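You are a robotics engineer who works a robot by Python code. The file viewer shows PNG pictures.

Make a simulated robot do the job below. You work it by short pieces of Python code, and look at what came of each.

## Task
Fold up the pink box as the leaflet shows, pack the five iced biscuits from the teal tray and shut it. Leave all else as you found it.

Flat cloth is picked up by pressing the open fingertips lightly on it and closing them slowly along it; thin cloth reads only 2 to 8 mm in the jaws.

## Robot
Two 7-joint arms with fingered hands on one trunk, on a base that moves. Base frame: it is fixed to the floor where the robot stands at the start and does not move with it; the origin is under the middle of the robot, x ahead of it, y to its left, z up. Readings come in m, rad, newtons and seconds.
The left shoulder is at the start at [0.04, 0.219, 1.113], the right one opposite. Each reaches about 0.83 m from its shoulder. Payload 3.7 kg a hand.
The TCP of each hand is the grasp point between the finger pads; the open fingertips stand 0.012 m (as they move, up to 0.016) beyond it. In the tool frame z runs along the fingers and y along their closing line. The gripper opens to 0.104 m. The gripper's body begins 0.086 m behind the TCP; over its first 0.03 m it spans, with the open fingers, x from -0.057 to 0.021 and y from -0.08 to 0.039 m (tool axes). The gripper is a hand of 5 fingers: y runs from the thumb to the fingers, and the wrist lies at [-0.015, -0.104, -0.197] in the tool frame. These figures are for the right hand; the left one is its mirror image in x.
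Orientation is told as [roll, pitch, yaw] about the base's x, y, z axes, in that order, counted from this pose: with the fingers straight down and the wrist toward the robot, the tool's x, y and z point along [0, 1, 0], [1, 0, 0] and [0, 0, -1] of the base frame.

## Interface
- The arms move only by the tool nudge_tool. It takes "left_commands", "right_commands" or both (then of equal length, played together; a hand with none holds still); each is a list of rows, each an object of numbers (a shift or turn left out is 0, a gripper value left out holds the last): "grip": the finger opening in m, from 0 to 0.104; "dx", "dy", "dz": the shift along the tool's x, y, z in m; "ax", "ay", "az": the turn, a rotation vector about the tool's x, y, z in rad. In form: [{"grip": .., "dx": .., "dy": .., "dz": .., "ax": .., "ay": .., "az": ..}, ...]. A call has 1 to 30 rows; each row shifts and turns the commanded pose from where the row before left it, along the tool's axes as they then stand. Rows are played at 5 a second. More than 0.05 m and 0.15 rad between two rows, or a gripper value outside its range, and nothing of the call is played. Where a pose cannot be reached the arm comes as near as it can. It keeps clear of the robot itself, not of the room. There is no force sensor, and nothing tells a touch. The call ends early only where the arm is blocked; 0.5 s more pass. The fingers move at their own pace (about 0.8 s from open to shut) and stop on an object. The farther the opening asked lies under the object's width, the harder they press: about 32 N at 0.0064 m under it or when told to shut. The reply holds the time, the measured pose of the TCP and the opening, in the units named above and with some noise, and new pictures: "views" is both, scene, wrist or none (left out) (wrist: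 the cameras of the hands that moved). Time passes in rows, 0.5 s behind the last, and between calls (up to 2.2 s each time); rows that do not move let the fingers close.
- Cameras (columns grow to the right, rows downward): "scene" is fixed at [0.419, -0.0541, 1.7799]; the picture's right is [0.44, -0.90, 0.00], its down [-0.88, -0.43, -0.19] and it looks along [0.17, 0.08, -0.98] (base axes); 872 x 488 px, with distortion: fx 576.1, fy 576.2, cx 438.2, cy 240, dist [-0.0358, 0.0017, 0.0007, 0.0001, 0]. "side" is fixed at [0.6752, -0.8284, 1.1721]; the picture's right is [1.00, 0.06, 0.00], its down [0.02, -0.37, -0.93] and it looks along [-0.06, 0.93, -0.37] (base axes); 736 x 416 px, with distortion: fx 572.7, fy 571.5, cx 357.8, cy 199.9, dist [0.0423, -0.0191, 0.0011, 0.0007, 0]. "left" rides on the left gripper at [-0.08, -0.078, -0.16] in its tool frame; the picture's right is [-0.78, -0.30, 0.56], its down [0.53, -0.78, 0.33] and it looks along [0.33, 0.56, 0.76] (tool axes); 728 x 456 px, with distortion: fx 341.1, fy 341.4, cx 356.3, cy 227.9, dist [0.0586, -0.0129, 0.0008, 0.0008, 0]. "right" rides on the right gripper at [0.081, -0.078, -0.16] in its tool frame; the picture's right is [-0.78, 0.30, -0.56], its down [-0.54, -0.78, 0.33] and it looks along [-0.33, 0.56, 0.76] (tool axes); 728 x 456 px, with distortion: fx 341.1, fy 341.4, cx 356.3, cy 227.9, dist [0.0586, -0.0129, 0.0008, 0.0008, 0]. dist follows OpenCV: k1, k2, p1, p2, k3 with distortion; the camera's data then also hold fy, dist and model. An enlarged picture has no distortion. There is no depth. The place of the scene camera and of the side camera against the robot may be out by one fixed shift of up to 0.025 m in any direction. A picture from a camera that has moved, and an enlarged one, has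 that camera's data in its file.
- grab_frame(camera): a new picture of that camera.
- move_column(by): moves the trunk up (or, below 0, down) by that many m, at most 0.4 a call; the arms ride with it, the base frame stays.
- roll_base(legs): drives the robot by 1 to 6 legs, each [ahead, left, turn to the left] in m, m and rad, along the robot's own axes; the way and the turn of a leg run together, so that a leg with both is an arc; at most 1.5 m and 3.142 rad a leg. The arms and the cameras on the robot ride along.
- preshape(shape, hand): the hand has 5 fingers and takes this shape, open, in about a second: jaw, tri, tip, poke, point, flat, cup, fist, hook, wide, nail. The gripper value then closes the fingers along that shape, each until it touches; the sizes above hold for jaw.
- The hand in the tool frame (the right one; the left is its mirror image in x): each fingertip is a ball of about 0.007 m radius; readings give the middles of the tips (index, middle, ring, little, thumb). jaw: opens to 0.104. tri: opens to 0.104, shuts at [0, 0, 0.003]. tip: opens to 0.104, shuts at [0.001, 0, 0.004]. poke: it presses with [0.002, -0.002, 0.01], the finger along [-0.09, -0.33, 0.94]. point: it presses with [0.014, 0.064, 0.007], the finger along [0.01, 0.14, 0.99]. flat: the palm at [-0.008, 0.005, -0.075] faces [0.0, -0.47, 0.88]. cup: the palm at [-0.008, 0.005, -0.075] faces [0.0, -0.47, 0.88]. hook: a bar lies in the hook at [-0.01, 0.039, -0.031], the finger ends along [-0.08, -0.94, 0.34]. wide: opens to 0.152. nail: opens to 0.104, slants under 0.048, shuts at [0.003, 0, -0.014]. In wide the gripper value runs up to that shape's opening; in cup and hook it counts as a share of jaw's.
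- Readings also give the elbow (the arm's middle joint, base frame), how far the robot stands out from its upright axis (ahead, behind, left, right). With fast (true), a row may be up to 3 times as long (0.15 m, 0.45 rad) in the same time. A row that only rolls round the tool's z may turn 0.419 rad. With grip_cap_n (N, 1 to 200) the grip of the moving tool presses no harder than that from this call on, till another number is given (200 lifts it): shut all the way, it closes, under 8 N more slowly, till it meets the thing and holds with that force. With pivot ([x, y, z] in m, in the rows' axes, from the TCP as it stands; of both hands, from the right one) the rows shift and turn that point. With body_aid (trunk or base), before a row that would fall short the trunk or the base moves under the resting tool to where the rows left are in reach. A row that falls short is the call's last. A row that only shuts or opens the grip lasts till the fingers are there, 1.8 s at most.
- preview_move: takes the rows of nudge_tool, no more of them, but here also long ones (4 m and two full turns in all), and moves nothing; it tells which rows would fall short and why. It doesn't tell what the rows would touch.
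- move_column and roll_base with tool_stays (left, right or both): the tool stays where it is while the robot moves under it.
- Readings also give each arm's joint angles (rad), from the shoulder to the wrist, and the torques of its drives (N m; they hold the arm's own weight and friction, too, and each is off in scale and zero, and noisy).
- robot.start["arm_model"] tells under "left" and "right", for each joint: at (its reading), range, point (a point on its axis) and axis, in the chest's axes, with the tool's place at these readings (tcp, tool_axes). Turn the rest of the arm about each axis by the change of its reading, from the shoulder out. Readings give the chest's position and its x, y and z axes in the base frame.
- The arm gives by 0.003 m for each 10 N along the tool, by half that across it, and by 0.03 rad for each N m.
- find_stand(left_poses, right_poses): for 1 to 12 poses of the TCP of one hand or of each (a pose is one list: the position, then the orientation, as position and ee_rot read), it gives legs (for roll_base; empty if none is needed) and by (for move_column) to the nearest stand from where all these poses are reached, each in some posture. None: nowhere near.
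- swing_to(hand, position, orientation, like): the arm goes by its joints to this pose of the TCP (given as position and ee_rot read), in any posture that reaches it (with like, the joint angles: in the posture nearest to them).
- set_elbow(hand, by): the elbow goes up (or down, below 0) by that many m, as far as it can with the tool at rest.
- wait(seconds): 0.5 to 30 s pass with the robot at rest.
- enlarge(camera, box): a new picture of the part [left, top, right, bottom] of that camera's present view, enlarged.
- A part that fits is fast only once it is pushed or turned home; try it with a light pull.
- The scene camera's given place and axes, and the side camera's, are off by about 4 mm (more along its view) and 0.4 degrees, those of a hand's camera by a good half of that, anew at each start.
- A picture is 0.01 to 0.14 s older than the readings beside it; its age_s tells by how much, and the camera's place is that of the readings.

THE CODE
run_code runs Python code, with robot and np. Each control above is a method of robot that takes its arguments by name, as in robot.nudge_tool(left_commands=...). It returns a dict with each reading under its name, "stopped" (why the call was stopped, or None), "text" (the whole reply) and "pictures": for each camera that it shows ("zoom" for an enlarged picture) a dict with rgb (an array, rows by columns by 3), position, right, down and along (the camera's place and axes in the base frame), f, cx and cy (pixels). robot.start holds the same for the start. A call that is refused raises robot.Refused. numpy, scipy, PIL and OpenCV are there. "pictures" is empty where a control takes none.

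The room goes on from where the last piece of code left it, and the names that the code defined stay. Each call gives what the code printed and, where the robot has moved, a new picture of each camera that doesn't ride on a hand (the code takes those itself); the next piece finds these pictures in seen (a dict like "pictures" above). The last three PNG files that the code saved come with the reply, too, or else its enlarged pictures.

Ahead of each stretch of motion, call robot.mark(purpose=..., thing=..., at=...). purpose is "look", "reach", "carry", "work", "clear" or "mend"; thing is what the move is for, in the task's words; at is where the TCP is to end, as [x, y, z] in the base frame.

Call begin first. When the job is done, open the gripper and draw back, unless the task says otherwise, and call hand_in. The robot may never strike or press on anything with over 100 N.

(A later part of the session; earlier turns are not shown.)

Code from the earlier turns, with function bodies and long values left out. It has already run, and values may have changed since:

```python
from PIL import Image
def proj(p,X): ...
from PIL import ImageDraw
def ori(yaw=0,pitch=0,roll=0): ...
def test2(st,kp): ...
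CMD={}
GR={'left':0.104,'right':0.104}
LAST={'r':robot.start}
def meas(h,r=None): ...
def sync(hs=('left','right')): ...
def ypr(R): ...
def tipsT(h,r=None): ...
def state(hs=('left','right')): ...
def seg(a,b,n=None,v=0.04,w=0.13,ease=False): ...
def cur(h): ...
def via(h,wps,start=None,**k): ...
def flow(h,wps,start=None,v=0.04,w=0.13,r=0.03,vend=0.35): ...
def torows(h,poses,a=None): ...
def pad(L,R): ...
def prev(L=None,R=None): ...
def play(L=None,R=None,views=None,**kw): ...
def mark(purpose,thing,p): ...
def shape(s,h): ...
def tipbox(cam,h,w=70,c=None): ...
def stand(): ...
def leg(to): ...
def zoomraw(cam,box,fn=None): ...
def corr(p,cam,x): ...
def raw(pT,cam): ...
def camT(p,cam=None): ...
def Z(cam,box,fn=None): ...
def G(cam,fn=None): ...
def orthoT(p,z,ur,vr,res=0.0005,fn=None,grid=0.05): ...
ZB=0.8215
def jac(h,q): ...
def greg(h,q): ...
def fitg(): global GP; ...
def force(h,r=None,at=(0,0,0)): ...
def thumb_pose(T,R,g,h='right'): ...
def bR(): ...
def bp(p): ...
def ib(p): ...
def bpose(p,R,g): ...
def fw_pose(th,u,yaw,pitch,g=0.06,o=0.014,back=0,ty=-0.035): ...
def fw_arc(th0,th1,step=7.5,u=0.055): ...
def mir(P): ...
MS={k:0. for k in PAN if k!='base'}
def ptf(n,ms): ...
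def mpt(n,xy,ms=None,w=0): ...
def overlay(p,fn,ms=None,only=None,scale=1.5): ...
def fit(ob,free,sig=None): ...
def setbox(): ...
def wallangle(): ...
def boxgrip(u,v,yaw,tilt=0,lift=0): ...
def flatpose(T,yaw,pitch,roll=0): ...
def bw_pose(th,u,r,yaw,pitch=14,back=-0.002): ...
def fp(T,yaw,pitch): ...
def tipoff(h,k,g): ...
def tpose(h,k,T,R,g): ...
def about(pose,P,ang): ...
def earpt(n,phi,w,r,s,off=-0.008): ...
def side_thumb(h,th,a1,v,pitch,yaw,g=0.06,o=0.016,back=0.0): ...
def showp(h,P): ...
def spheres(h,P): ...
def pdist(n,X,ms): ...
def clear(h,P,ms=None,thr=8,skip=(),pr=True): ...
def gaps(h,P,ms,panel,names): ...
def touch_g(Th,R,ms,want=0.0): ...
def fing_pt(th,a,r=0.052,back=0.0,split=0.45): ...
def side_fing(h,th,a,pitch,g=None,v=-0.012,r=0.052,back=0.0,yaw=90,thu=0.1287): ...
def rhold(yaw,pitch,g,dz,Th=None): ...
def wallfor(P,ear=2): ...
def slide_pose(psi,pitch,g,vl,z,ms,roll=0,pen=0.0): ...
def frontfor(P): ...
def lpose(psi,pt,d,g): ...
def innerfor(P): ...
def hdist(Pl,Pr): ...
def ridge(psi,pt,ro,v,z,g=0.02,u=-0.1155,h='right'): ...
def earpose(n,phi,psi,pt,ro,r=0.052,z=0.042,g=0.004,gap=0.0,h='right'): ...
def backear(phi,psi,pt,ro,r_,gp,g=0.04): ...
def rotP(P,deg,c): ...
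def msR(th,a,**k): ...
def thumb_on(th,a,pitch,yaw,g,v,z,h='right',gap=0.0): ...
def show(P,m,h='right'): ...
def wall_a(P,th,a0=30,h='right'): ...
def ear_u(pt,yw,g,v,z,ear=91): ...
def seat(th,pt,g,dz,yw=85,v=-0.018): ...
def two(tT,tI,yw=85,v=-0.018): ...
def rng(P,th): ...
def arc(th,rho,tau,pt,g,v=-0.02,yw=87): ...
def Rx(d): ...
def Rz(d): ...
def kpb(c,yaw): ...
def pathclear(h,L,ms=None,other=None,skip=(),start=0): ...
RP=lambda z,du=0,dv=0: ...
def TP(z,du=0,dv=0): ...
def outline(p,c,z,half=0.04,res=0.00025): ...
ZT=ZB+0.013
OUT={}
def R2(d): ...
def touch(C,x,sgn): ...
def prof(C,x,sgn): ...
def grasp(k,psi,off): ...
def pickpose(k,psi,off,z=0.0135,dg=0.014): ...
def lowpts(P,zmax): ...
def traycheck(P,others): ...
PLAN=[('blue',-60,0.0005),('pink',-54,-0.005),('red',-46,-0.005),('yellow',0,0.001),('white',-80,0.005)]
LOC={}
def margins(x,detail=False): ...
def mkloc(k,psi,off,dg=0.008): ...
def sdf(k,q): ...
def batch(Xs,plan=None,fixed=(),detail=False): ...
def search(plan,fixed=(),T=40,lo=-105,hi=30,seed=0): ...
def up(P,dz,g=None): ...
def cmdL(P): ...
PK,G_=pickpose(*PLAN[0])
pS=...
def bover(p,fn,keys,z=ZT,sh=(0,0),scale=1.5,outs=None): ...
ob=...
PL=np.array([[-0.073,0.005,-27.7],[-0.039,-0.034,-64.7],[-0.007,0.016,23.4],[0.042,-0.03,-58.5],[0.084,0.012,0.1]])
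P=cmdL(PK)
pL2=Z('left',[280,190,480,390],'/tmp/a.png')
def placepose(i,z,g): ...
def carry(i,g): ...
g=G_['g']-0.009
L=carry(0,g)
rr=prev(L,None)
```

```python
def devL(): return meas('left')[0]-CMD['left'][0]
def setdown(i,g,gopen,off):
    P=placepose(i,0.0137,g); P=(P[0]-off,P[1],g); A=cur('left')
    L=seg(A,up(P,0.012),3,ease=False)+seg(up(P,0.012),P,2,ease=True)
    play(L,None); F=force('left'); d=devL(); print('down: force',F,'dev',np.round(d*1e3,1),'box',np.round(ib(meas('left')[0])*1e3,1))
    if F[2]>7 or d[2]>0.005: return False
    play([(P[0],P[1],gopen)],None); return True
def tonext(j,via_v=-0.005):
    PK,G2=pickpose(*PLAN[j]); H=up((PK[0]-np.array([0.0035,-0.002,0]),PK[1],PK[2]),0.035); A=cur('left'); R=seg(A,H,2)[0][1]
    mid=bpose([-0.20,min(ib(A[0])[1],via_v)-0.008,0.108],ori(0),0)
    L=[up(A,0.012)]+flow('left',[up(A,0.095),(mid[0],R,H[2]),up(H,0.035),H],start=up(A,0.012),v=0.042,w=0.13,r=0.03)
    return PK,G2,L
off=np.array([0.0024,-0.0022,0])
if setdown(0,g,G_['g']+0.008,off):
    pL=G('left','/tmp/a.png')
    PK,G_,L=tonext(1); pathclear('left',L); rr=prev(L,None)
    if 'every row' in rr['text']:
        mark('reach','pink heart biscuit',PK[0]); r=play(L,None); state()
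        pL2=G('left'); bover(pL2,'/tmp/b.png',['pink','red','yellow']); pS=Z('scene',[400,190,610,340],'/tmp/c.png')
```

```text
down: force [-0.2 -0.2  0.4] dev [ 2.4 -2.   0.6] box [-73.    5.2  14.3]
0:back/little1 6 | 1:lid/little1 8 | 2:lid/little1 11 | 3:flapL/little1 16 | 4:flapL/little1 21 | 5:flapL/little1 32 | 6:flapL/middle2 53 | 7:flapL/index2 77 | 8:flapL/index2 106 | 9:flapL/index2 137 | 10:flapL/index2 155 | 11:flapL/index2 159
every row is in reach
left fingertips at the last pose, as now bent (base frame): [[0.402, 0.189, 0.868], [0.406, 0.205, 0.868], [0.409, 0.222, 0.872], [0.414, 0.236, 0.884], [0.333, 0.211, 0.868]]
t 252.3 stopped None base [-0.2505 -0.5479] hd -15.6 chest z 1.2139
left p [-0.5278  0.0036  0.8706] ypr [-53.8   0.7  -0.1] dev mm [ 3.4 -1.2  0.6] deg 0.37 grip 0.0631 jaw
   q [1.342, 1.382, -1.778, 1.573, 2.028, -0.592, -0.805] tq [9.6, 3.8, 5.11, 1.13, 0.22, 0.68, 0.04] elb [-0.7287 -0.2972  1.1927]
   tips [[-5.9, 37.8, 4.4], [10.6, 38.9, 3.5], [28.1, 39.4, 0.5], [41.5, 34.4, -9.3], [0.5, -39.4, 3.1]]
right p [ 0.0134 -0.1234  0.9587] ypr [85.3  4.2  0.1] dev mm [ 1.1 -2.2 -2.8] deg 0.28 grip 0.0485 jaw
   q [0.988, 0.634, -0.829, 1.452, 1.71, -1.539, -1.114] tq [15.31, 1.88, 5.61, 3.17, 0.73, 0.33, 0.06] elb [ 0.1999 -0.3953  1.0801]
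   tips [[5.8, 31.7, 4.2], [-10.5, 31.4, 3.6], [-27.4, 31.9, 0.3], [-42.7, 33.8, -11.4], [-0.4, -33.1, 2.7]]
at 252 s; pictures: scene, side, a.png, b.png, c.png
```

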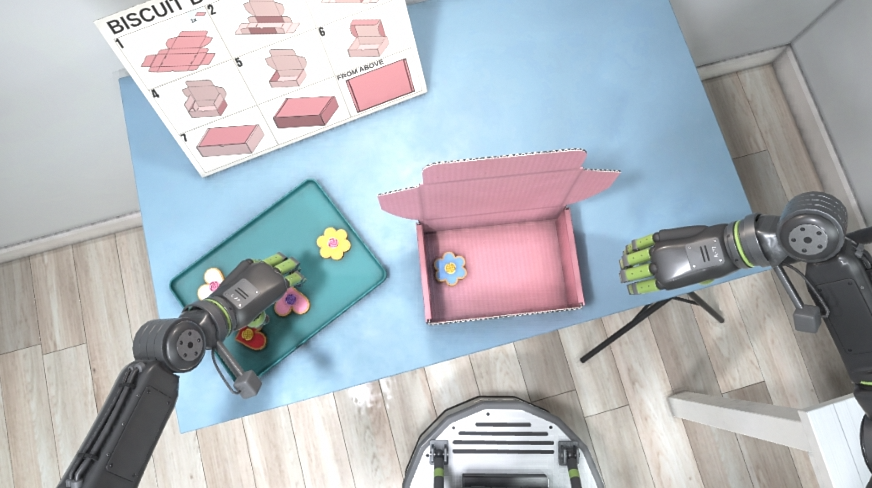

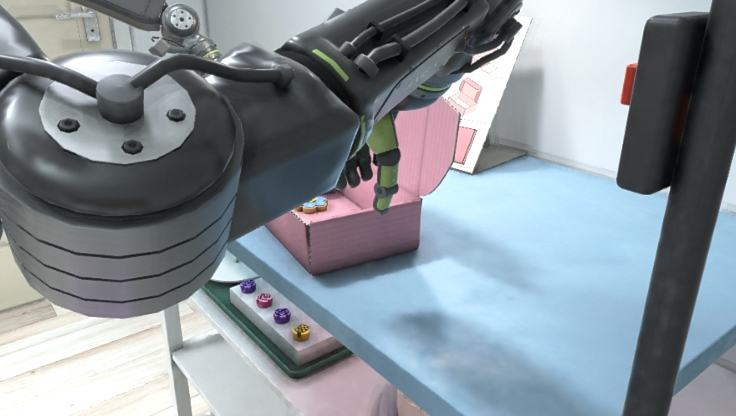

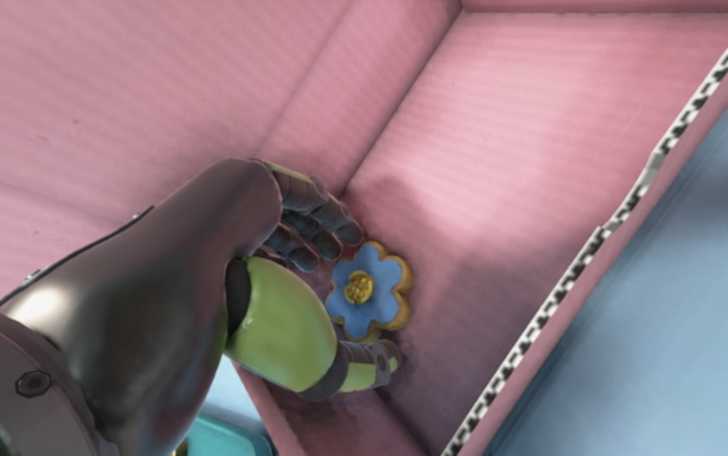

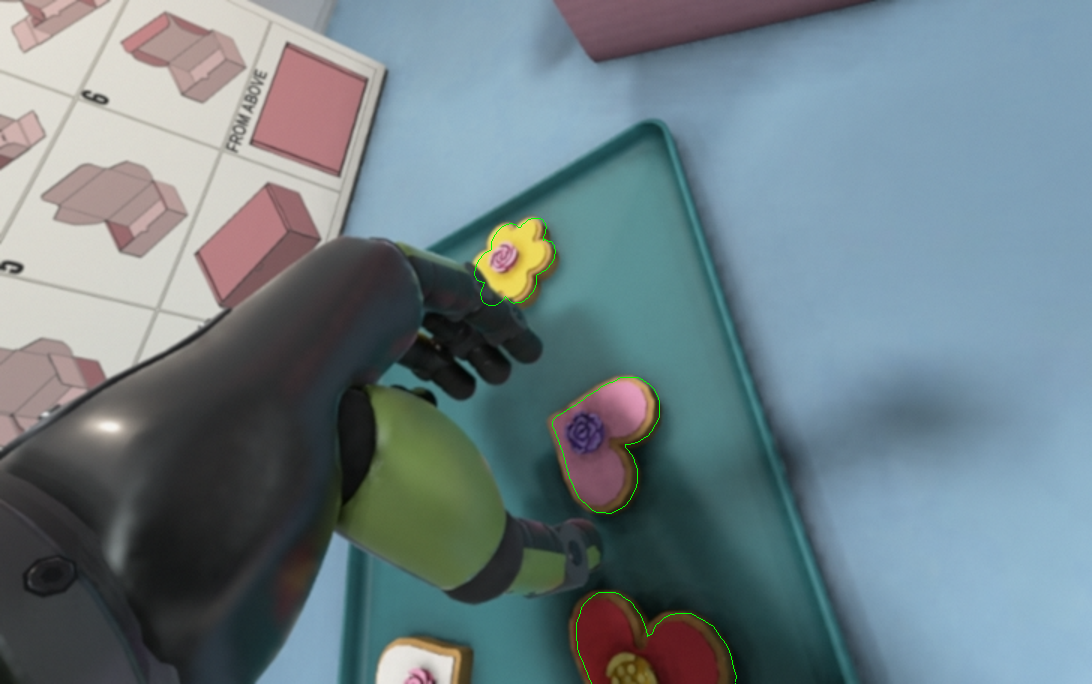

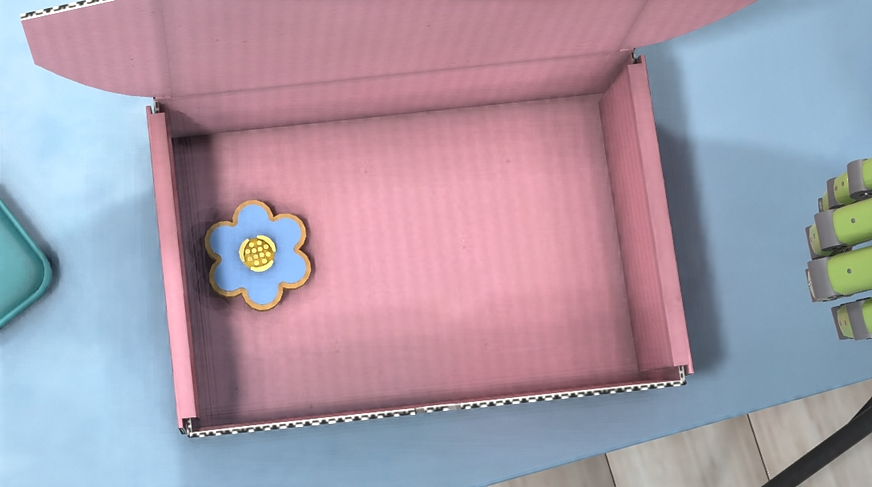

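```python
def take(i,PK,G_,name):
    off=devL()*[1,1,0]; P=(PK[0]-off,PK[1],PK[2]); g=G_['g']-0.009
    mark('reach',name,PK[0]); play(seg(cur('left'),P,3,ease=True)+[(P[0],P[1],g)],None); w=LAST['r']['left_grip_width']
    print('grip',w,'want',round(G_['g'],4),'force',force('left'),'z',round(meas('left')[0][2]-ZB,4))
    Z('left',[280,190,480,390],'/tmp/a.png')
    if abs(w-G_['g']+0.0015)>0.004: return None
    L=carry(i,g); pathclear('left',L); rr=prev(L,None)
    if 'every row' not in rr['text']: return None
    mark('carry',name,placepose(i,0.0145,g)[0]); play(L,None); state(); return g
def inhand(k,fn):
    p=Z('left',[280,190,480,390]); P,R=meas('left'); C=LOC[k][0]; X=P+np.c_[-C[:,0],C[:,1],np.full(len(C),0.0017)]@R.T
    I=Image.fromarray(p['rgb']); d=ImageDraw.Draw(I); q=proj(p,X); d.line([tuple(x) for x in np.vstack([q,q[:1]])],fill=(0,255,0),width=1); I.save(fn)
g=take(1,PK,G_,'pink heart biscuit')
inhand('pink','/tmp/b.png')
```

```text
grip 0.0443 want 0.0492 force [0.7 0.6 0.7] z 0.0156
0:flapL/palm 173 | 1:flapL/index2 165 | 2:flapL/index2 144 | 3:flapL/middle2 116 | 4:flapL/ring2 90 | 5:sideL/indexTip 63 | 6:spineL/indexTip 32 | 7:spineL/middleTip 25 | 8:spineL/thumb1 24 | 9:innerL/thumb1 36 | 10:front/thumb1 36
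every row is in reach
left fingertips at the last pose, as now bent (base frame): [[0.54, -0.084, 0.919], [0.549, -0.069, 0.919], [0.554, -0.052, 0.923], [0.563, -0.042, 0.935], [0.493, -0.046, 0.919]]
t 257.6 stopped None base [-0.2505 -0.5479] hd -15.6 chest z 1.2114
left p [-0.2295 -0.0595  0.9224] ypr [-74.    1.1   0.1] dev mm [ 3.6 -3.1  0.9] deg 0.20 grip 0.0441 jaw
   q [1.571, 0.829, -1.88, 1.841, 1.475, -0.607, 0.012] tq [13.49, 0.9, 5.48, 0.94, 0.05, 0.94, -0.03] elb [-0.604  -0.1725  1.2055]
   tips [[-6.3, 30.6, 3.2], [10.6, 30.2, 3.9], [28.5, 25.6, 0.0], [42.4, 27.0, -12.2], [0.4, -29.9, 3.2]]
right p [ 0.0165 -0.1235  0.9587] ypr [85.3  4.2  0.1] dev mm [ 4.2 -2.3 -2.8] deg 0.28 grip 0.0485 jaw
   q [0.991, 0.635, -0.827, 1.457, 1.712, -1.543, -1.107] tq [15.12, 1.66, 5.73, 3.06, 0.73, 0.32, 0.09] elb [ 0.2013 -0.3999  1.0787]
   tips [[5.8, 31.7, 4.2], [-10.5, 31.4, 3.6], [-27.4, 31.9, 0.3], [-42.7, 33.8, -11.4], [-0.4, -33.1, 2.7]]
at 258 s; pictures: scene, side, a.png, b.png
```

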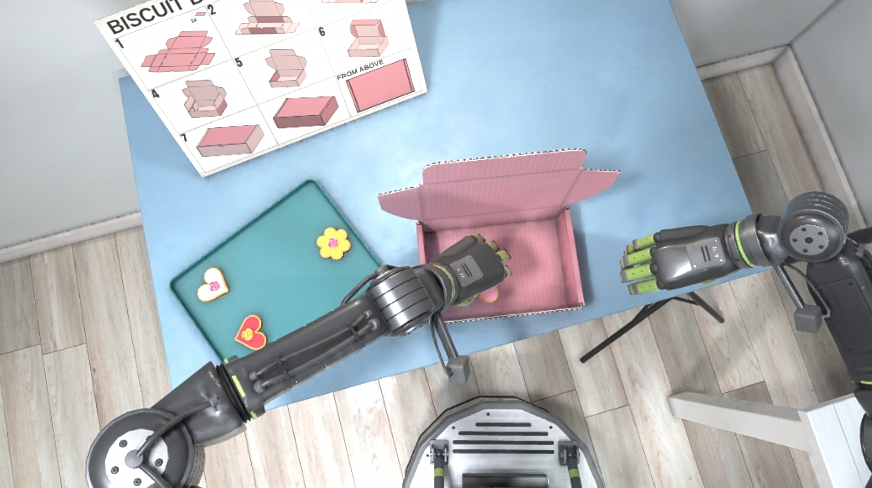

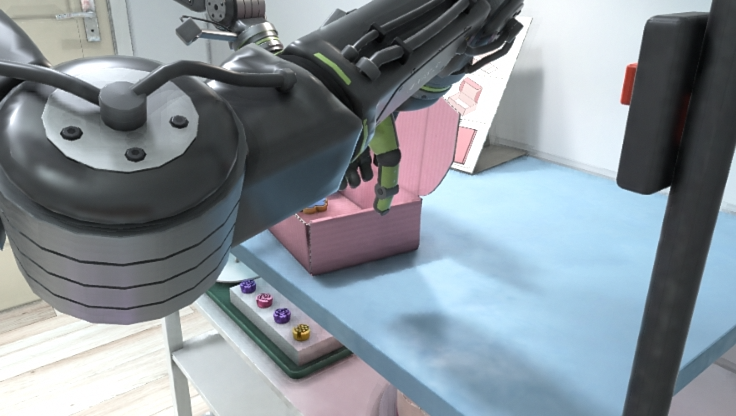

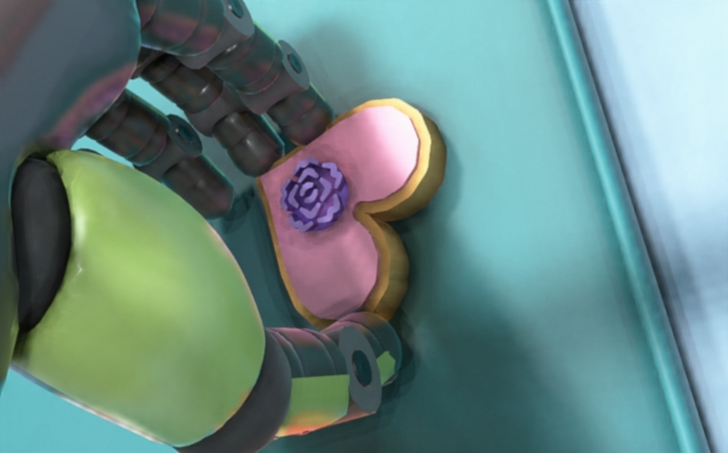

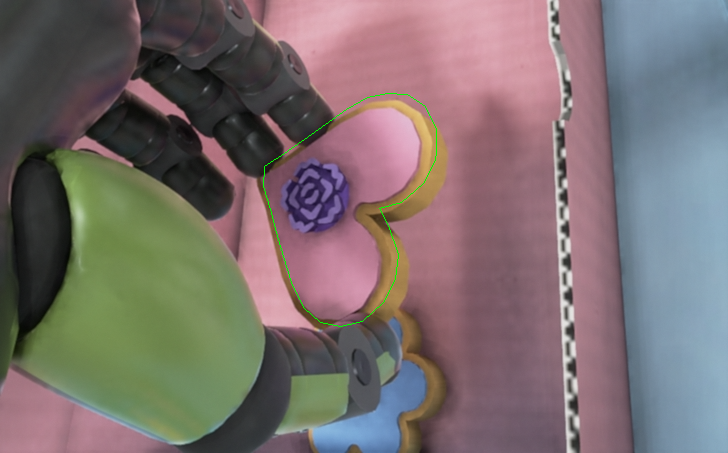

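```python
def setdown(i,g,gopen,zpick):
    d=devL(); P=placepose(i,zpick-0.0005-d[2],g); P=(P[0]-d*[1,1,0],P[1],g); A=cur('left')
    L=seg(A,up(P,0.012),3,ease=False)+seg(up(P,0.012),P,2,ease=True)
    play(L,None); F=force('left'); d=devL(); print('down: force',F,'dev',np.round(d*1e3,1),'box',np.round(ib(meas('left')[0])*1e3,1))
    if F[2]>7 or d[2]>0.005: return False
    mark('clear','biscuit in the pink box',up(P,0.09)[0]); play([(P[0],P[1],gopen)],None); return True
def step(i,name,zpick,keys):
    global PK,G_
    if setdown(i,g,G_['g']+0.007,zpick):
        PK,G_,L=tonext(i+1); pathclear('left',L); rr=prev(L,None)
        if 'every row' in rr['text']:
            mark('reach',name,PK[0]); play(L,None); state()
            bover(G('left'),'/tmp/b.png',keys); return Z('scene',[400,190,610,340],'/tmp/c.png')
pS=step(1,'red heart biscuit',0.0156,['red','white'])
```

```text
down: force [-0.1  0.3  0.6] dev [ 2.1 -1.  -0.1] box [-40.9 -32.2  14.1]
0:base/thumb1 12 | 1:front/thumb2 22 | 2:front/thumb1 29 | 3:spineL/thumb1 26 | 4:spineL/middleTip 33 | 5:spineL/indexTip 26 | 6:sideL/indexTip 46 | 7:sideL/indexTip 80 | 8:flapL/middle2 112 | 9:flapL/index2 142 | 10:flapL/index2 175 | 11:flapL/index2 210 | 12:flapL/index2 231 | 13:flapL/index2 234
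every row is in reach
left fingertips at the last pose, as now bent (base frame): [[0.336, 0.227, 0.868], [0.336, 0.244, 0.868], [0.339, 0.261, 0.873], [0.341, 0.275, 0.885], [0.264, 0.24, 0.868]]
t 264.1 stopped None base [-0.2505 -0.5479] hd -15.6 chest z 1.212
left p [-0.5972 -0.0258  0.8716] ypr [-46.2   0.8   0.2] dev mm [ 3.7 -2.3  1.6] deg 0.38 grip 0.062 jaw
   q [1.417, 1.559, -1.888, 1.618, 2.084, -0.559, -0.852] tq [7.27, 3.03, 5.41, 0.89, 0.28, 0.65, 0.02] elb [-0.7497 -0.3459  1.202 ]
   tips [[-6.5, 38.0, 3.8], [11.7, 37.7, 3.7], [28.0, 37.7, 0.1], [41.9, 40.7, -12.8], [0.6, -37.9, 2.8]]
right p [ 0.0142 -0.1231  0.9587] ypr [85.3  4.2  0.1] dev mm [ 1.9 -1.9 -2.8] deg 0.28 grip 0.0485 jaw
   q [0.991, 0.634, -0.827, 1.45, 1.712, -1.543, -1.11] tq [15.25, 2.01, 5.61, 3.29, 0.68, 0.35, 0.06] elb [ 0.1989 -0.3953  1.081 ]
   tips [[5.8, 31.7, 4.2], [-10.5, 31.4, 3.6], [-27.4, 31.9, 0.3], [-42.7, 33.8, -11.4], [-0.4, -33.1, 2.7]]
at 264 s; pictures: scene, side, b.png, c.png
```

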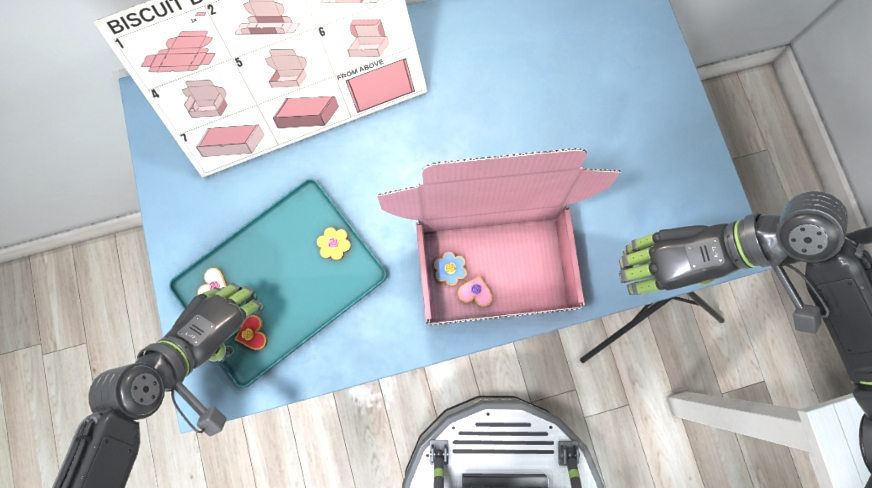

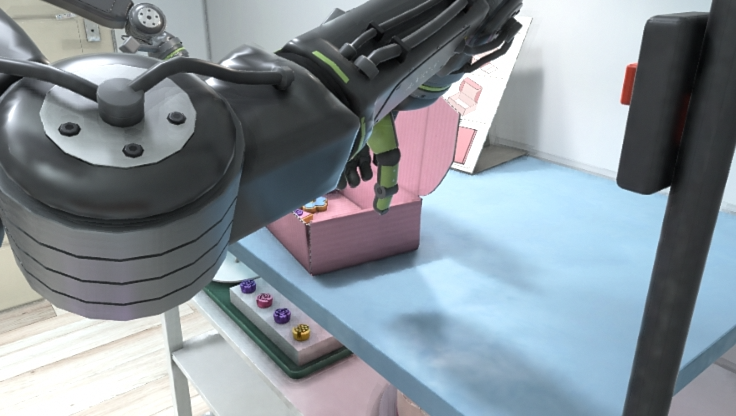

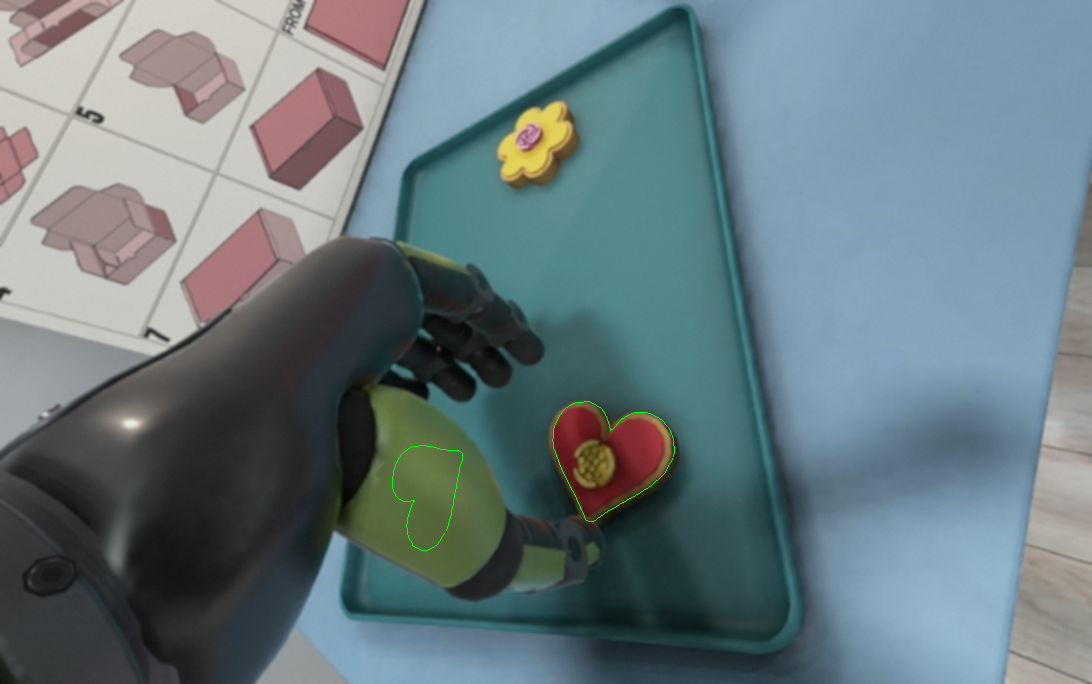

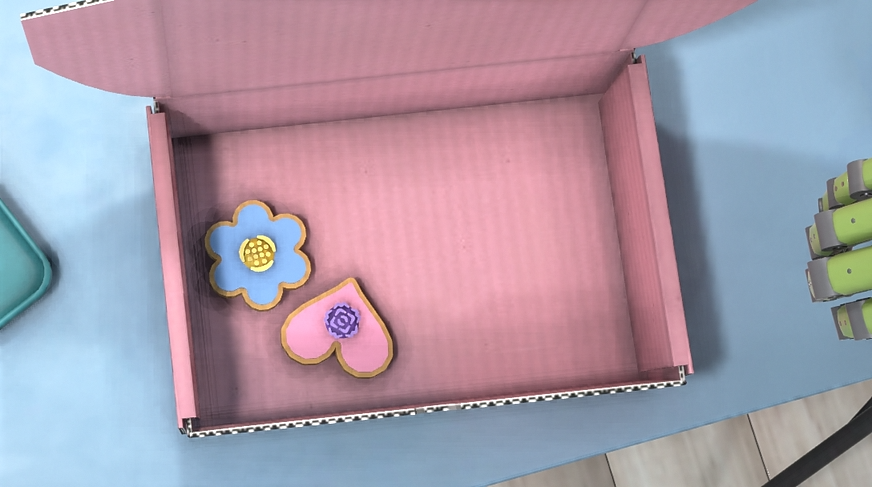

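```python
PK=up(PK,-0.001)
g=take(2,PK,G_,'red heart biscuit')
inhand('red','/tmp/b.png')
```

```text
grip 0.044 want 0.0471 force [-1.3 -1.8  4.6] z 0.0148
0:flapL/index2 247 | 1:flapL/index2 239 | 2:flapL/index2 220 | 3:flapL/index2 185 | 4:flapL/index2 149 | 5:flapL/index2 115 | 6:flapL/index2 83 | 7:flapL/index2 56 | 8:flapL/index2 43 | 9:spineL/thumb1 25 | 10:spineL/middleTip 25 | 11:lid/index2 24 | 12:lid/index2 20 | 13:lid/index2 18
every row is in reach
left fingertips at the last pose, as now bent (base frame): [[0.597, -0.045, 0.919], [0.583, -0.036, 0.92], [0.566, -0.029, 0.923], [0.556, -0.02, 0.935], [0.558, -0.09, 0.919]]
t 269.8 stopped None base [-0.2505 -0.5479] hd -15.6 chest z 1.2138
left p [-0.191  -0.0133  0.9237] ypr [13.7  1.1  0.1] dev mm [ 2.4 -0.9  2.2] deg 0.32 grip 0.0406 jaw
   q [1.384, 0.394, -1.639, 1.693, 0.738, -1.635, 1.845] tq [15.2, 0.61, 5.15, 1.81, -0.85, -0.11, -0.05] elb [-0.4714 -0.1393  1.1569]
   tips [[-6.6, 27.4, 4.3], [11.3, 24.8, 3.6], [28.0, 20.1, 0.1], [41.7, 22.7, -12.2], [-0.1, -31.9, 2.6]]
right p [ 0.0167 -0.1242  0.9585] ypr [85.3  4.2  0. ] dev mm [ 4.4 -3.  -3. ] deg 0.26 grip 0.0485 jaw
   q [0.986, 0.637, -0.829, 1.457, 1.71, -1.538, -1.11] tq [15.04, 1.66, 5.64, 3.09, 0.74, 0.34, 0.06] elb [ 0.1998 -0.398   1.0774]
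   tips [[5.8, 31.7, 4.2], [-10.5, 31.4, 3.6], [-27.4, 31.9, 0.3], [-42.7, 33.8, -11.4], [-0.4, -33.1, 2.7]]
at 270 s; pictures: scene, side, a.png, b.png
```

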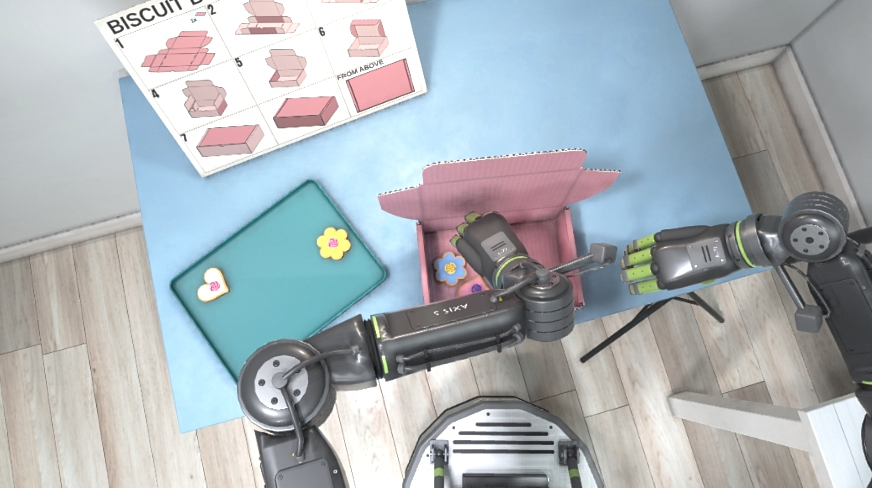

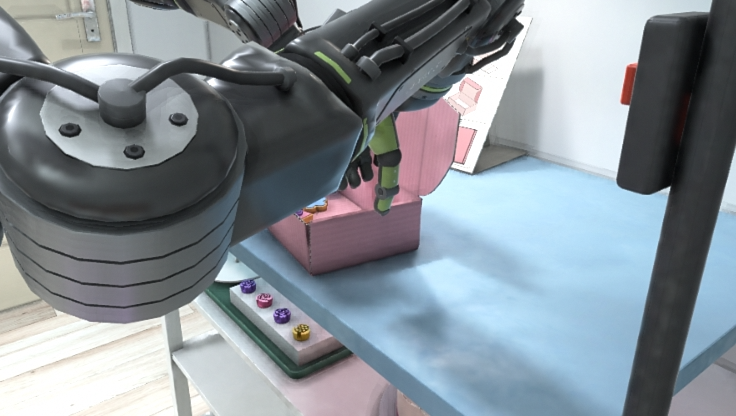

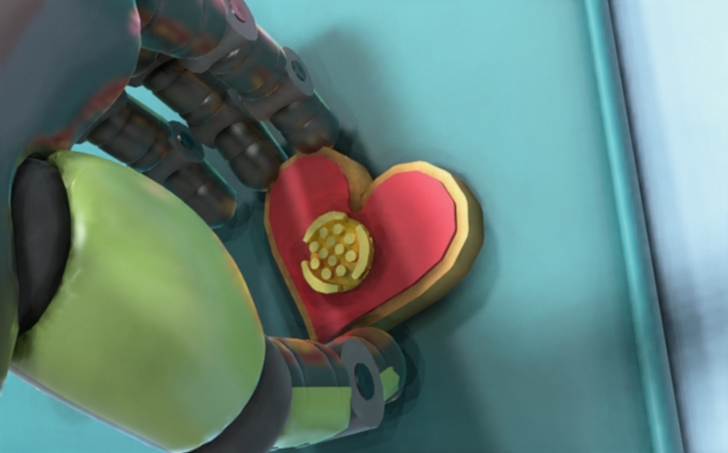

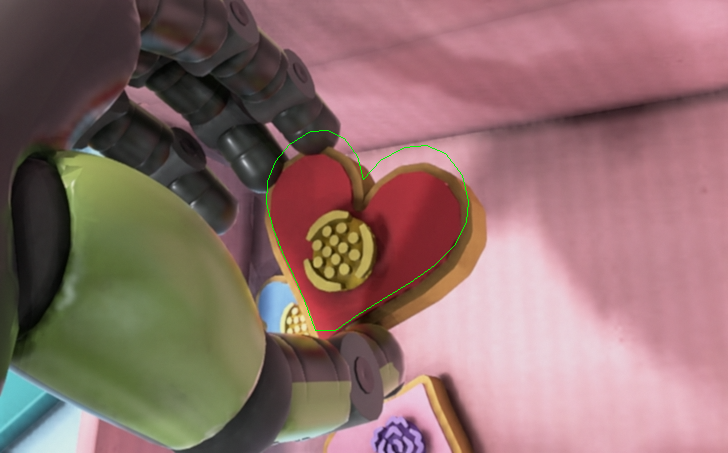

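```python
for i in (2,3,4): print(i,[hdist(placepose(i,z,0.055),cur('right')) for z in (0.1,0.06,0.0145)])
fixed=[('blue',(-0.073,0.005,-27.7)),('pink',(-0.040,-0.033,-64.7)),('red',(-0.007,0.0145,23.4))]
for plan in ([PLAN[3],PLAN[4]],[PLAN[4],PLAN[3]]):
    X,F,it=search(plan,fixed,T=8,hi=-22); print(round(F[0],1),np.round(X[0].reshape(-1,3),3).tolist()); print(batch(X[:1],plan,fixed,detail=True))
    print([hdist(bpose([x[0],x[1],z],ori(x[2],1),0.055),cur('right')) for x in X[0].reshape(-1,3) for z in (0.06,0.0145)])
```

```text
2 [(53, 'cam', 'palm'), (40, 'cam', 'ring3'), (22, 'cam', 'ring2')]
3 [(74, 'index2', 'little1'), (84, 'palm', 'ring2'), (98, 'palm', 'ringTip')]
4 [(14, 'cam', 'palm'), (-14, 'cam', 'palm'), (-21, 'cam', 'index3')]
-2.0 [[0.076, 0.009, -22.0], [0.039, -0.046, -102.803]]
{'yellow:hU': 4.0, 'yellow:hB': 3.5, 'yellow:bU': 4.2, 'white:hF': 4.3, 'white:bF': 3.6, 'white:f-pink': 3.5, 'white:b-yellow': 3.3, 'white:f-yellow': 5.0}
[(42, 'cam', 'palm'), (27, 'cam', 'index2'), (80, 'palm', 'little1'), (95, 'palm', 'ringTip')]
-3.0 [[0.075, 0.01, -22.002], [0.04, -0.038, -105.0]]
{'white:hU': 6.1, 'white:hB': 3.9, 'yellow:bF': 4.3, 'yellow:f-pink': 6.5, 'yellow:b-white': 4.9, 'yellow:f-white': 4.5}
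[(42, 'cam', 'palm'), (28, 'cam', 'index2'), (78, 'palm', 'little1'), (94, 'palm', 'ringTip')]
at 270 s; pictures: none, as the robot has not moved
```

```python
PL[2][:2]+=R2(PL[2][2])@np.array([0,0.0015])
RW=bpose([0.25,0.0,0.33],ori(35,18),0.04)
print([hdist(placepose(4,z,0.055),RW) for z in (0.11,0.06,0.0145)])
if setdown(2,g,G_['g']+0.008,0.0148):
    PK,G_,L=tonext(3); pathclear('left',L)
    Lr=flow('right',[bpose([0.245,-0.045,0.22],ori(75,8),0.045),RW],v=0.03,w=0.1,r=0.05); print(len(L),len(Lr))
    print(min(hdist(a,b)[0] for a,b in zip(*pad(L,Lr)))); rr=prev(L,Lr)
    if 'every row' in rr['text']:
        mark('reach','yellow flower biscuit',PK[0]); play(L,Lr); state()
        bover(G('left'),'/tmp/b.png',['yellow']); pS=Z('scene',[400,190,610,340],'/tmp/c.png')
```

```text
[(81, 'cam', 'thumb1'), (106, 'cam', 'thumb1'), (138, 'cam', 'thumb1')]
down: force [ 0.1 -1.2  3. ] dev [ 2.3 -2.7  2.7] box [-7.4 15.6 14.8]
0:back/index2 8 | 1:lid/index2 10 | 2:lid/index2 13 | 3:lid/index2 19 | 4:lid/index2 24 | 5:spineL/thumb1 25 | 6:flapL/index2 36 | 7:flapL/index2 48 | 8:flapL/palm 57 | 9:flapL/palm 67 | 10:flapL/palm 77 | 11:flapL/cam 74
12 12
34
every row is in reach
left fingertips at the last pose, as now bent (base frame): [[0.516, 0.198, 0.868], [0.506, 0.211, 0.868], [0.495, 0.224, 0.872], [0.487, 0.235, 0.884], [0.457, 0.154, 0.869]]
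right fingertips at the last pose, as now bent (base frame): [[0.707, -0.261, 1.155], [0.723, -0.268, 1.155], [0.737, -0.275, 1.159], [0.751, -0.283, 1.171], [0.688, -0.321, 1.136]]
t 275.6 stopped None base [-0.2505 -0.5479] hd -15.6 chest z 1.2116
left p [-0.4351  0.077   0.8706] ypr [0.2 1.1 0. ] dev mm [ 0.8 -2.5  0.6] deg 0.27 grip 0.0662 jaw
   q [1.33, 1.038, -1.714, 1.658, 0.737, -0.918, 1.265] tq [12.41, 2.74, 5.28, 0.85, -0.62, 0.38, -0.01] elb [-0.6587 -0.2132  1.1674]
   tips [[-6.3, 41.2, 2.7], [11.1, 41.2, 3.6], [28.0, 42.6, -0.4], [42.0, 41.4, -11.6], [0.2, -41.9, 3.1]]
right p [ 0.0626 -0.0723  1.1494] ypr [25.6 18.   0.2] dev mm [ 1.6 -0.1 -2.1] deg 0.18 grip 0.0411 jaw
   q [1.155, 0.845, -0.663, 1.813, 1.347, -1.234, 0.061] tq [13.3, 2.18, 5.85, 1.15, -0.01, 1.0, -0.01] elb [ 0.2488 -0.434   1.1369]
   tips [[6.1, 27.0, 3.5], [-11.1, 26.8, 3.6], [-27.3, 27.7, -0.2], [-42.2, 29.8, -12.6], [0.6, -28.6, 2.8]]
at 276 s; pictures: scene, side, b.png, c.png
```

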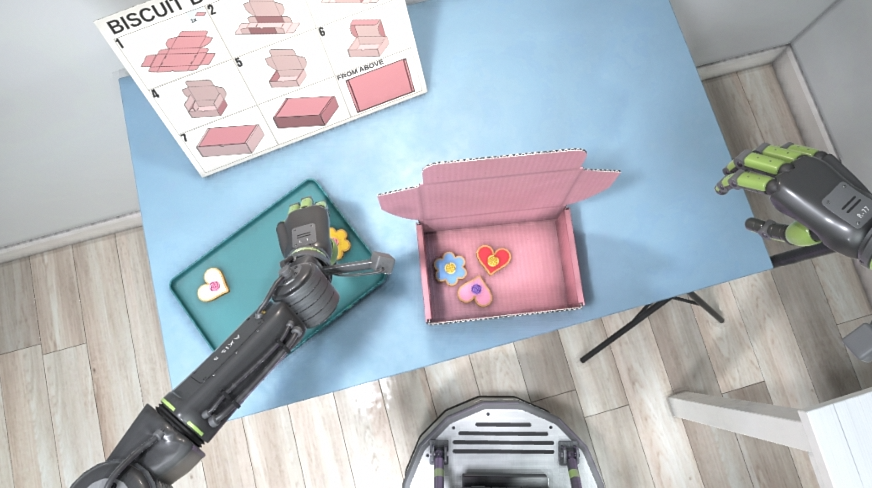

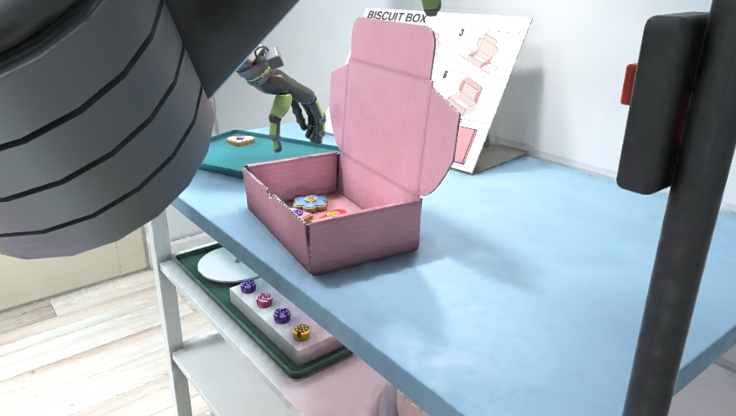

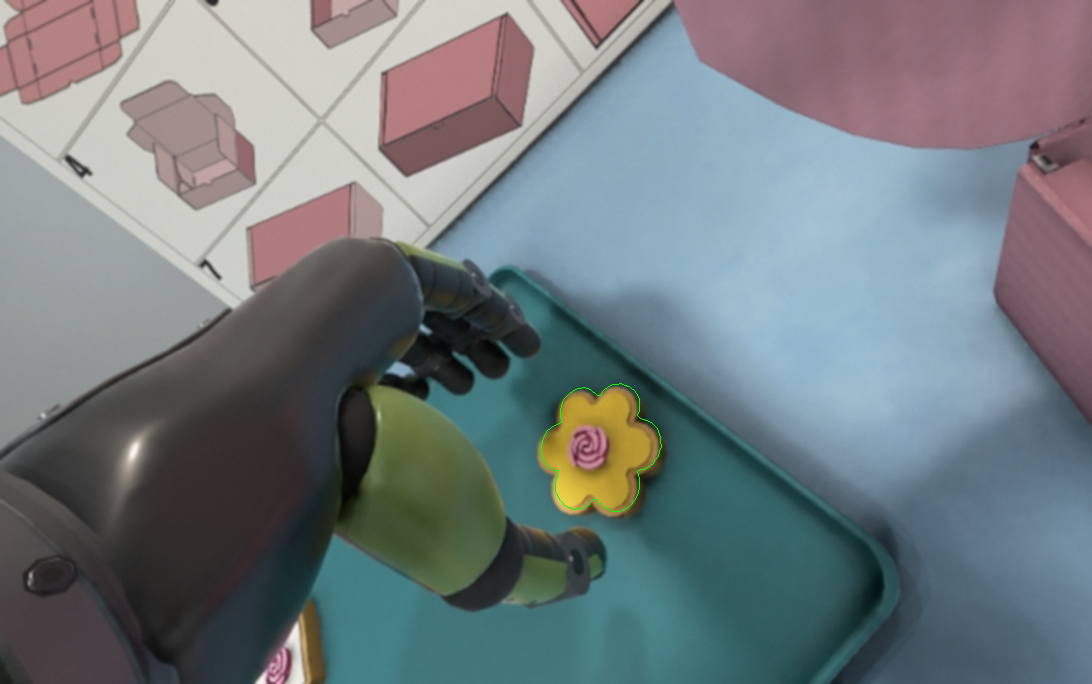

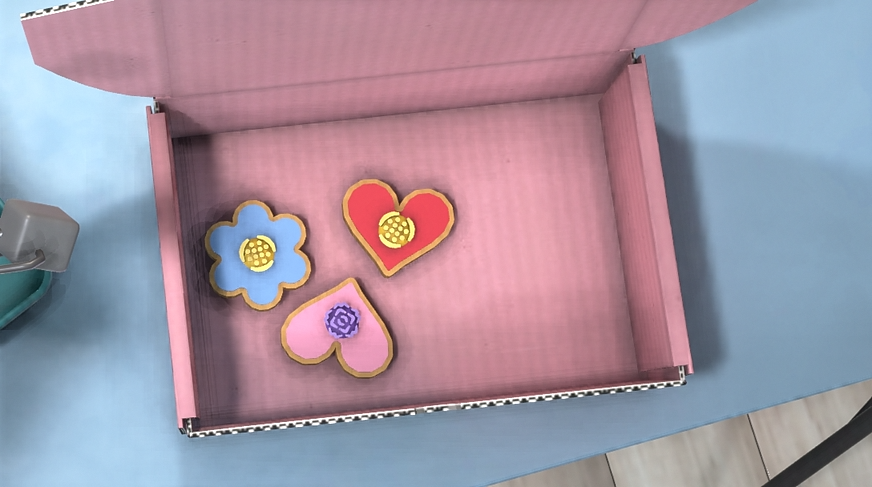

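```python
PK=(PK[0]+np.array([-0.0005,-0.001,-0.0005]),PK[1],PK[2])
g=take(3,PK,G_,'yellow flower biscuit')
inhand('yellow','/tmp/b.png')
```

```text
grip 0.0481 want 0.0544 force [-0.2 -0.7  1.6] z 0.0143
at 278 s; pictures: scene, side, a.png, b.png
```

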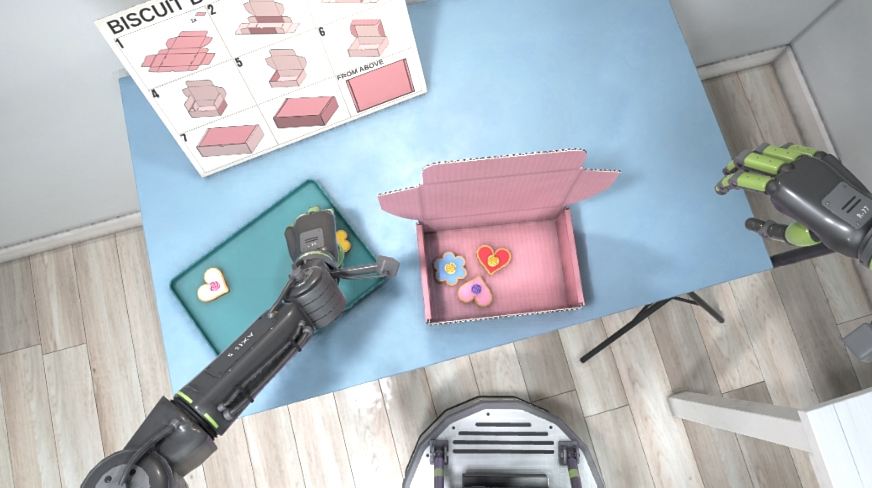

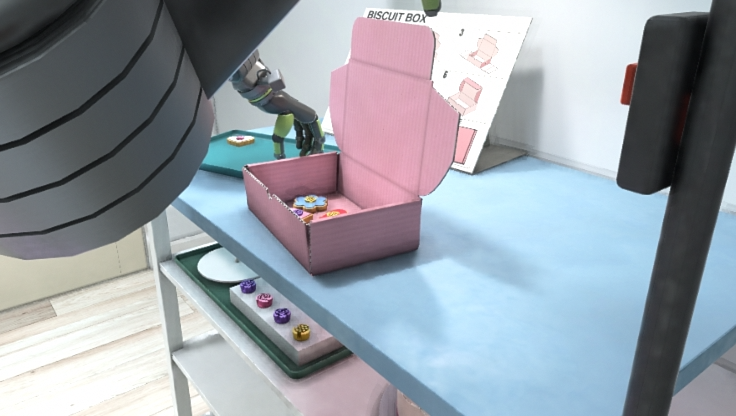

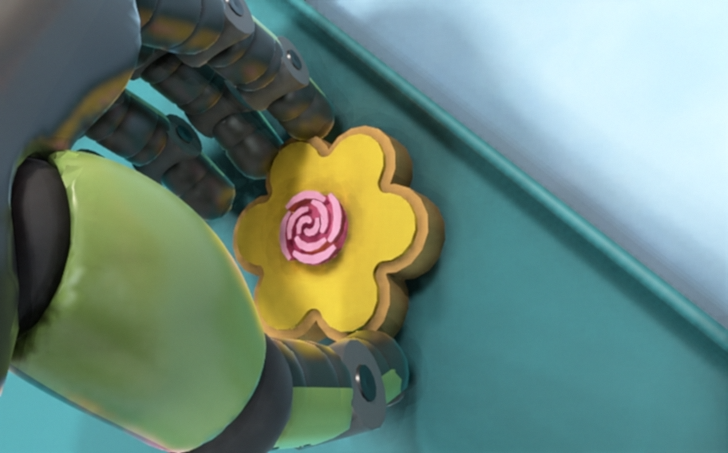

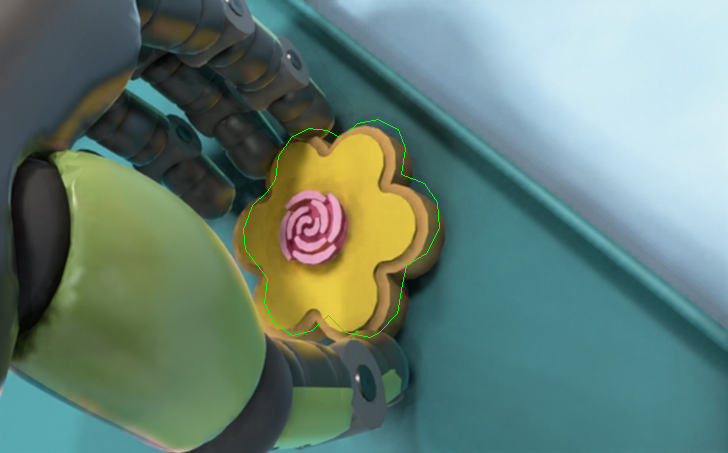

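```python
g=0.040; A=cur('left'); GR['left']=g
L=carry(3,g); pathclear('left',L); rr=prev(L,None)
if 'every row' in rr['text']:
    mark('carry','yellow flower biscuit',placepose(3,0.0145,g)[0]); play(L,None); state()
inhand('yellow','/tmp/b.png')
```

```text
0:flapL/cam 70 | 1:flapL/cam 74 | 2:flapL/palm 68 | 3:flapL/palm 59 | 4:flapL/index2 50 | 5:flapL/index2 55 | 6:sideL/indexTip 63 | 7:spineL/indexTip 35 | 8:spineL/middleTip 25 | 9:spineL/thumb1 26 | 10:front/thumb1 36 | 11:front/thumb1 39 | 12:front/thumb1 41 | 13:front/thumb1 37
every row is in reach
left fingertips at the last pose, as now bent (base frame): [[0.59, -0.149, 0.919], [0.595, -0.133, 0.919], [0.599, -0.116, 0.923], [0.607, -0.103, 0.935], [0.533, -0.114, 0.919]]
t 282.3 stopped None base [-0.2505 -0.5479] hd -15.6 chest z 1.2108
left p [-0.1502 -0.0669  0.9242] ypr [-68.    0.9   0.3] dev mm [ 2.3 -1.2  2.7] deg 0.32 grip 0.0481 jaw
   q [1.494, 0.611, -1.765, 1.785, 1.192, -0.726, 0.419] tq [14.76, 0.82, 5.8, 1.47, -0.15, 0.87, -0.03] elb [-0.5428 -0.1456  1.1888]
   tips [[-6.3, 31.4, 3.8], [10.5, 31.2, 3.4], [28.0, 24.4, -0.1], [43.9, 26.7, -11.4], [-0.4, -34.1, 3.9]]
right p [ 0.0647 -0.0733  1.1498] ypr [25.6 18.   0.2] dev mm [ 3.7 -1.2 -1.7] deg 0.22 grip 0.0411 jaw
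   q [1.157, 0.845, -0.661, 1.812, 1.349, -1.236, 0.059] tq [13.81, 2.09, 5.9, 1.4, -0.03, 0.92, 0.06] elb [ 0.2475 -0.4311  1.1359]
   tips [[6.1, 27.0, 3.5], [-11.1, 26.8, 3.6], [-27.3, 27.7, -0.2], [-42.2, 29.8, -12.6], [0.6, -28.6, 2.8]]
at 282 s; pictures: scene, side, b.png
```

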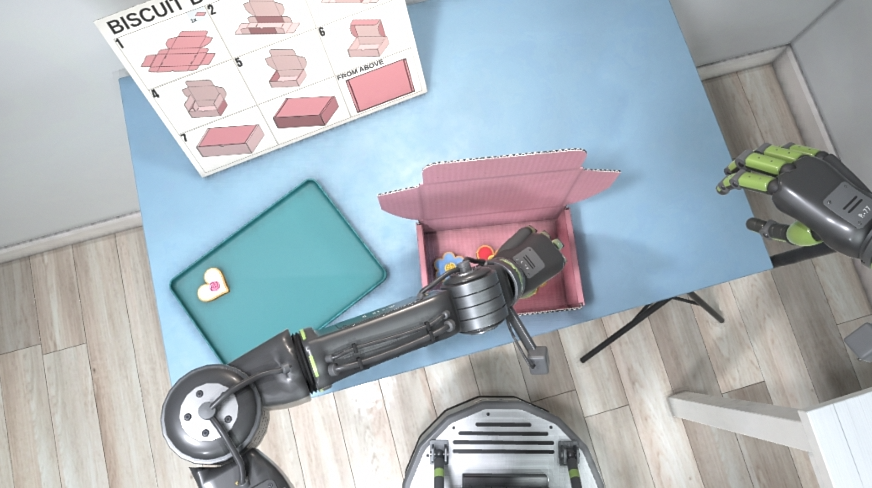

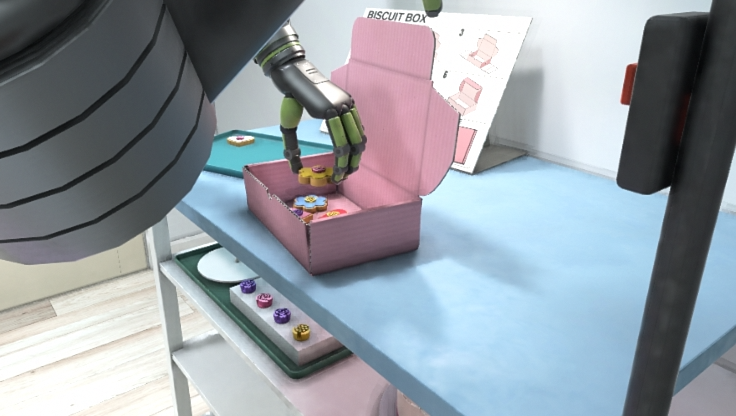

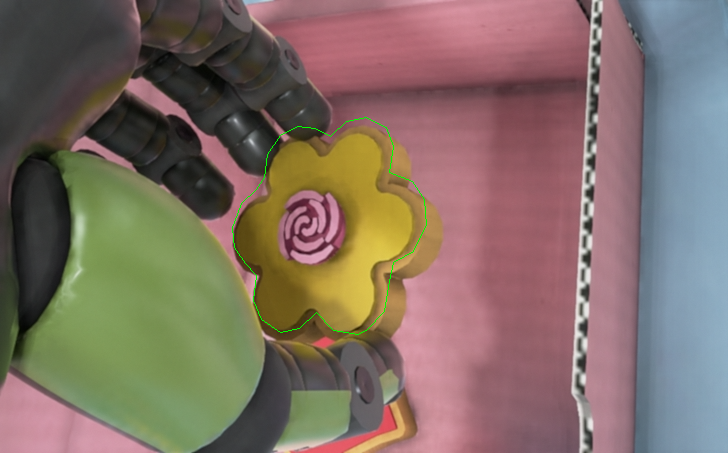

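```python
_pp=pickpose
def pickpose(k,psi,off,z=0.0135,dg=0.010):
    P,G2=_pp(k,psi,off,z,dg); return (P[0]+P[1]@np.array([0,0.001,0]),P[1],P[2]),G2
pS=step(3,'white heart biscuit',0.0148,['white'])
pL=Z('left',[300,200,520,420],'/tmp/a.png')
```

```text
down: force [-0.9  0.3  2.5] dev [ 2.5 -3.6  2.7] box [ 42.5 -32.4  14.3]
0:base/thumb1 9 | 1:front/thumb1 20 | 2:front/thumb1 28 | 3:front/thumb1 37 | 4:front/thumb1 37 | 5:spineL/thumb1 24 | 6:spineL/middleTip 30 | 7:spineL/indexTip 27 | 8:sideL/indexTip 52 | 9:flapL/little2 72 | 10:flapL/ring2 98 | 11:flapL/ring2 130 | 12:flapL/middle2 163 | 13:flapL/index2 198 | 14:flapL/index2 234 | 15:flapL/index2 256 | 16:flapL/index2 259
every row is in reach
left fingertips at the last pose, as now bent (base frame): [[0.358, 0.297, 0.869], [0.369, 0.31, 0.869], [0.38, 0.323, 0.873], [0.39, 0.334, 0.885], [0.301, 0.351, 0.868]]
t 289.5 stopped None base [-0.2505 -0.5479] hd -15.6 chest z 1.2135
left p [-0.6454  0.056   0.8717] ypr [-79.9   0.9   0.1] dev mm [ 1.9 -2.9  1.7] deg 0.19 grip 0.0597 jaw
   q [1.206, 1.011, -1.513, 0.471, 2.379, -1.412, -1.84] tq [12.18, 5.03, 2.28, -0.28, 0.75, -0.1, 0.01] elb [-0.6535 -0.2142  1.1492]
   tips [[-5.5, 37.2, 3.5], [11.5, 37.7, 3.0], [27.7, 37.4, 0.5], [42.0, 39.5, -12.0], [-0.8, -36.9, 2.5]]
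right p [ 0.0632 -0.0719  1.1485] ypr [25.6 18.   0.1] dev mm [ 2.2  0.3 -3. ] deg 0.12 grip 0.0411 jaw
   q [1.147, 0.848, -0.663, 1.815, 1.346, -1.227, 0.056] tq [13.79, 2.18, 6.04, 1.18, -0.07, 0.94, 0.03] elb [ 0.2492 -0.432   1.1392]
   tips [[6.1, 27.0, 3.5], [-11.1, 26.8, 3.6], [-27.3, 27.7, -0.2], [-42.2, 29.8, -12.6], [0.6, -28.6, 2.8]]
at 290 s; pictures: scene, side, b.png, c.png, a.png
```

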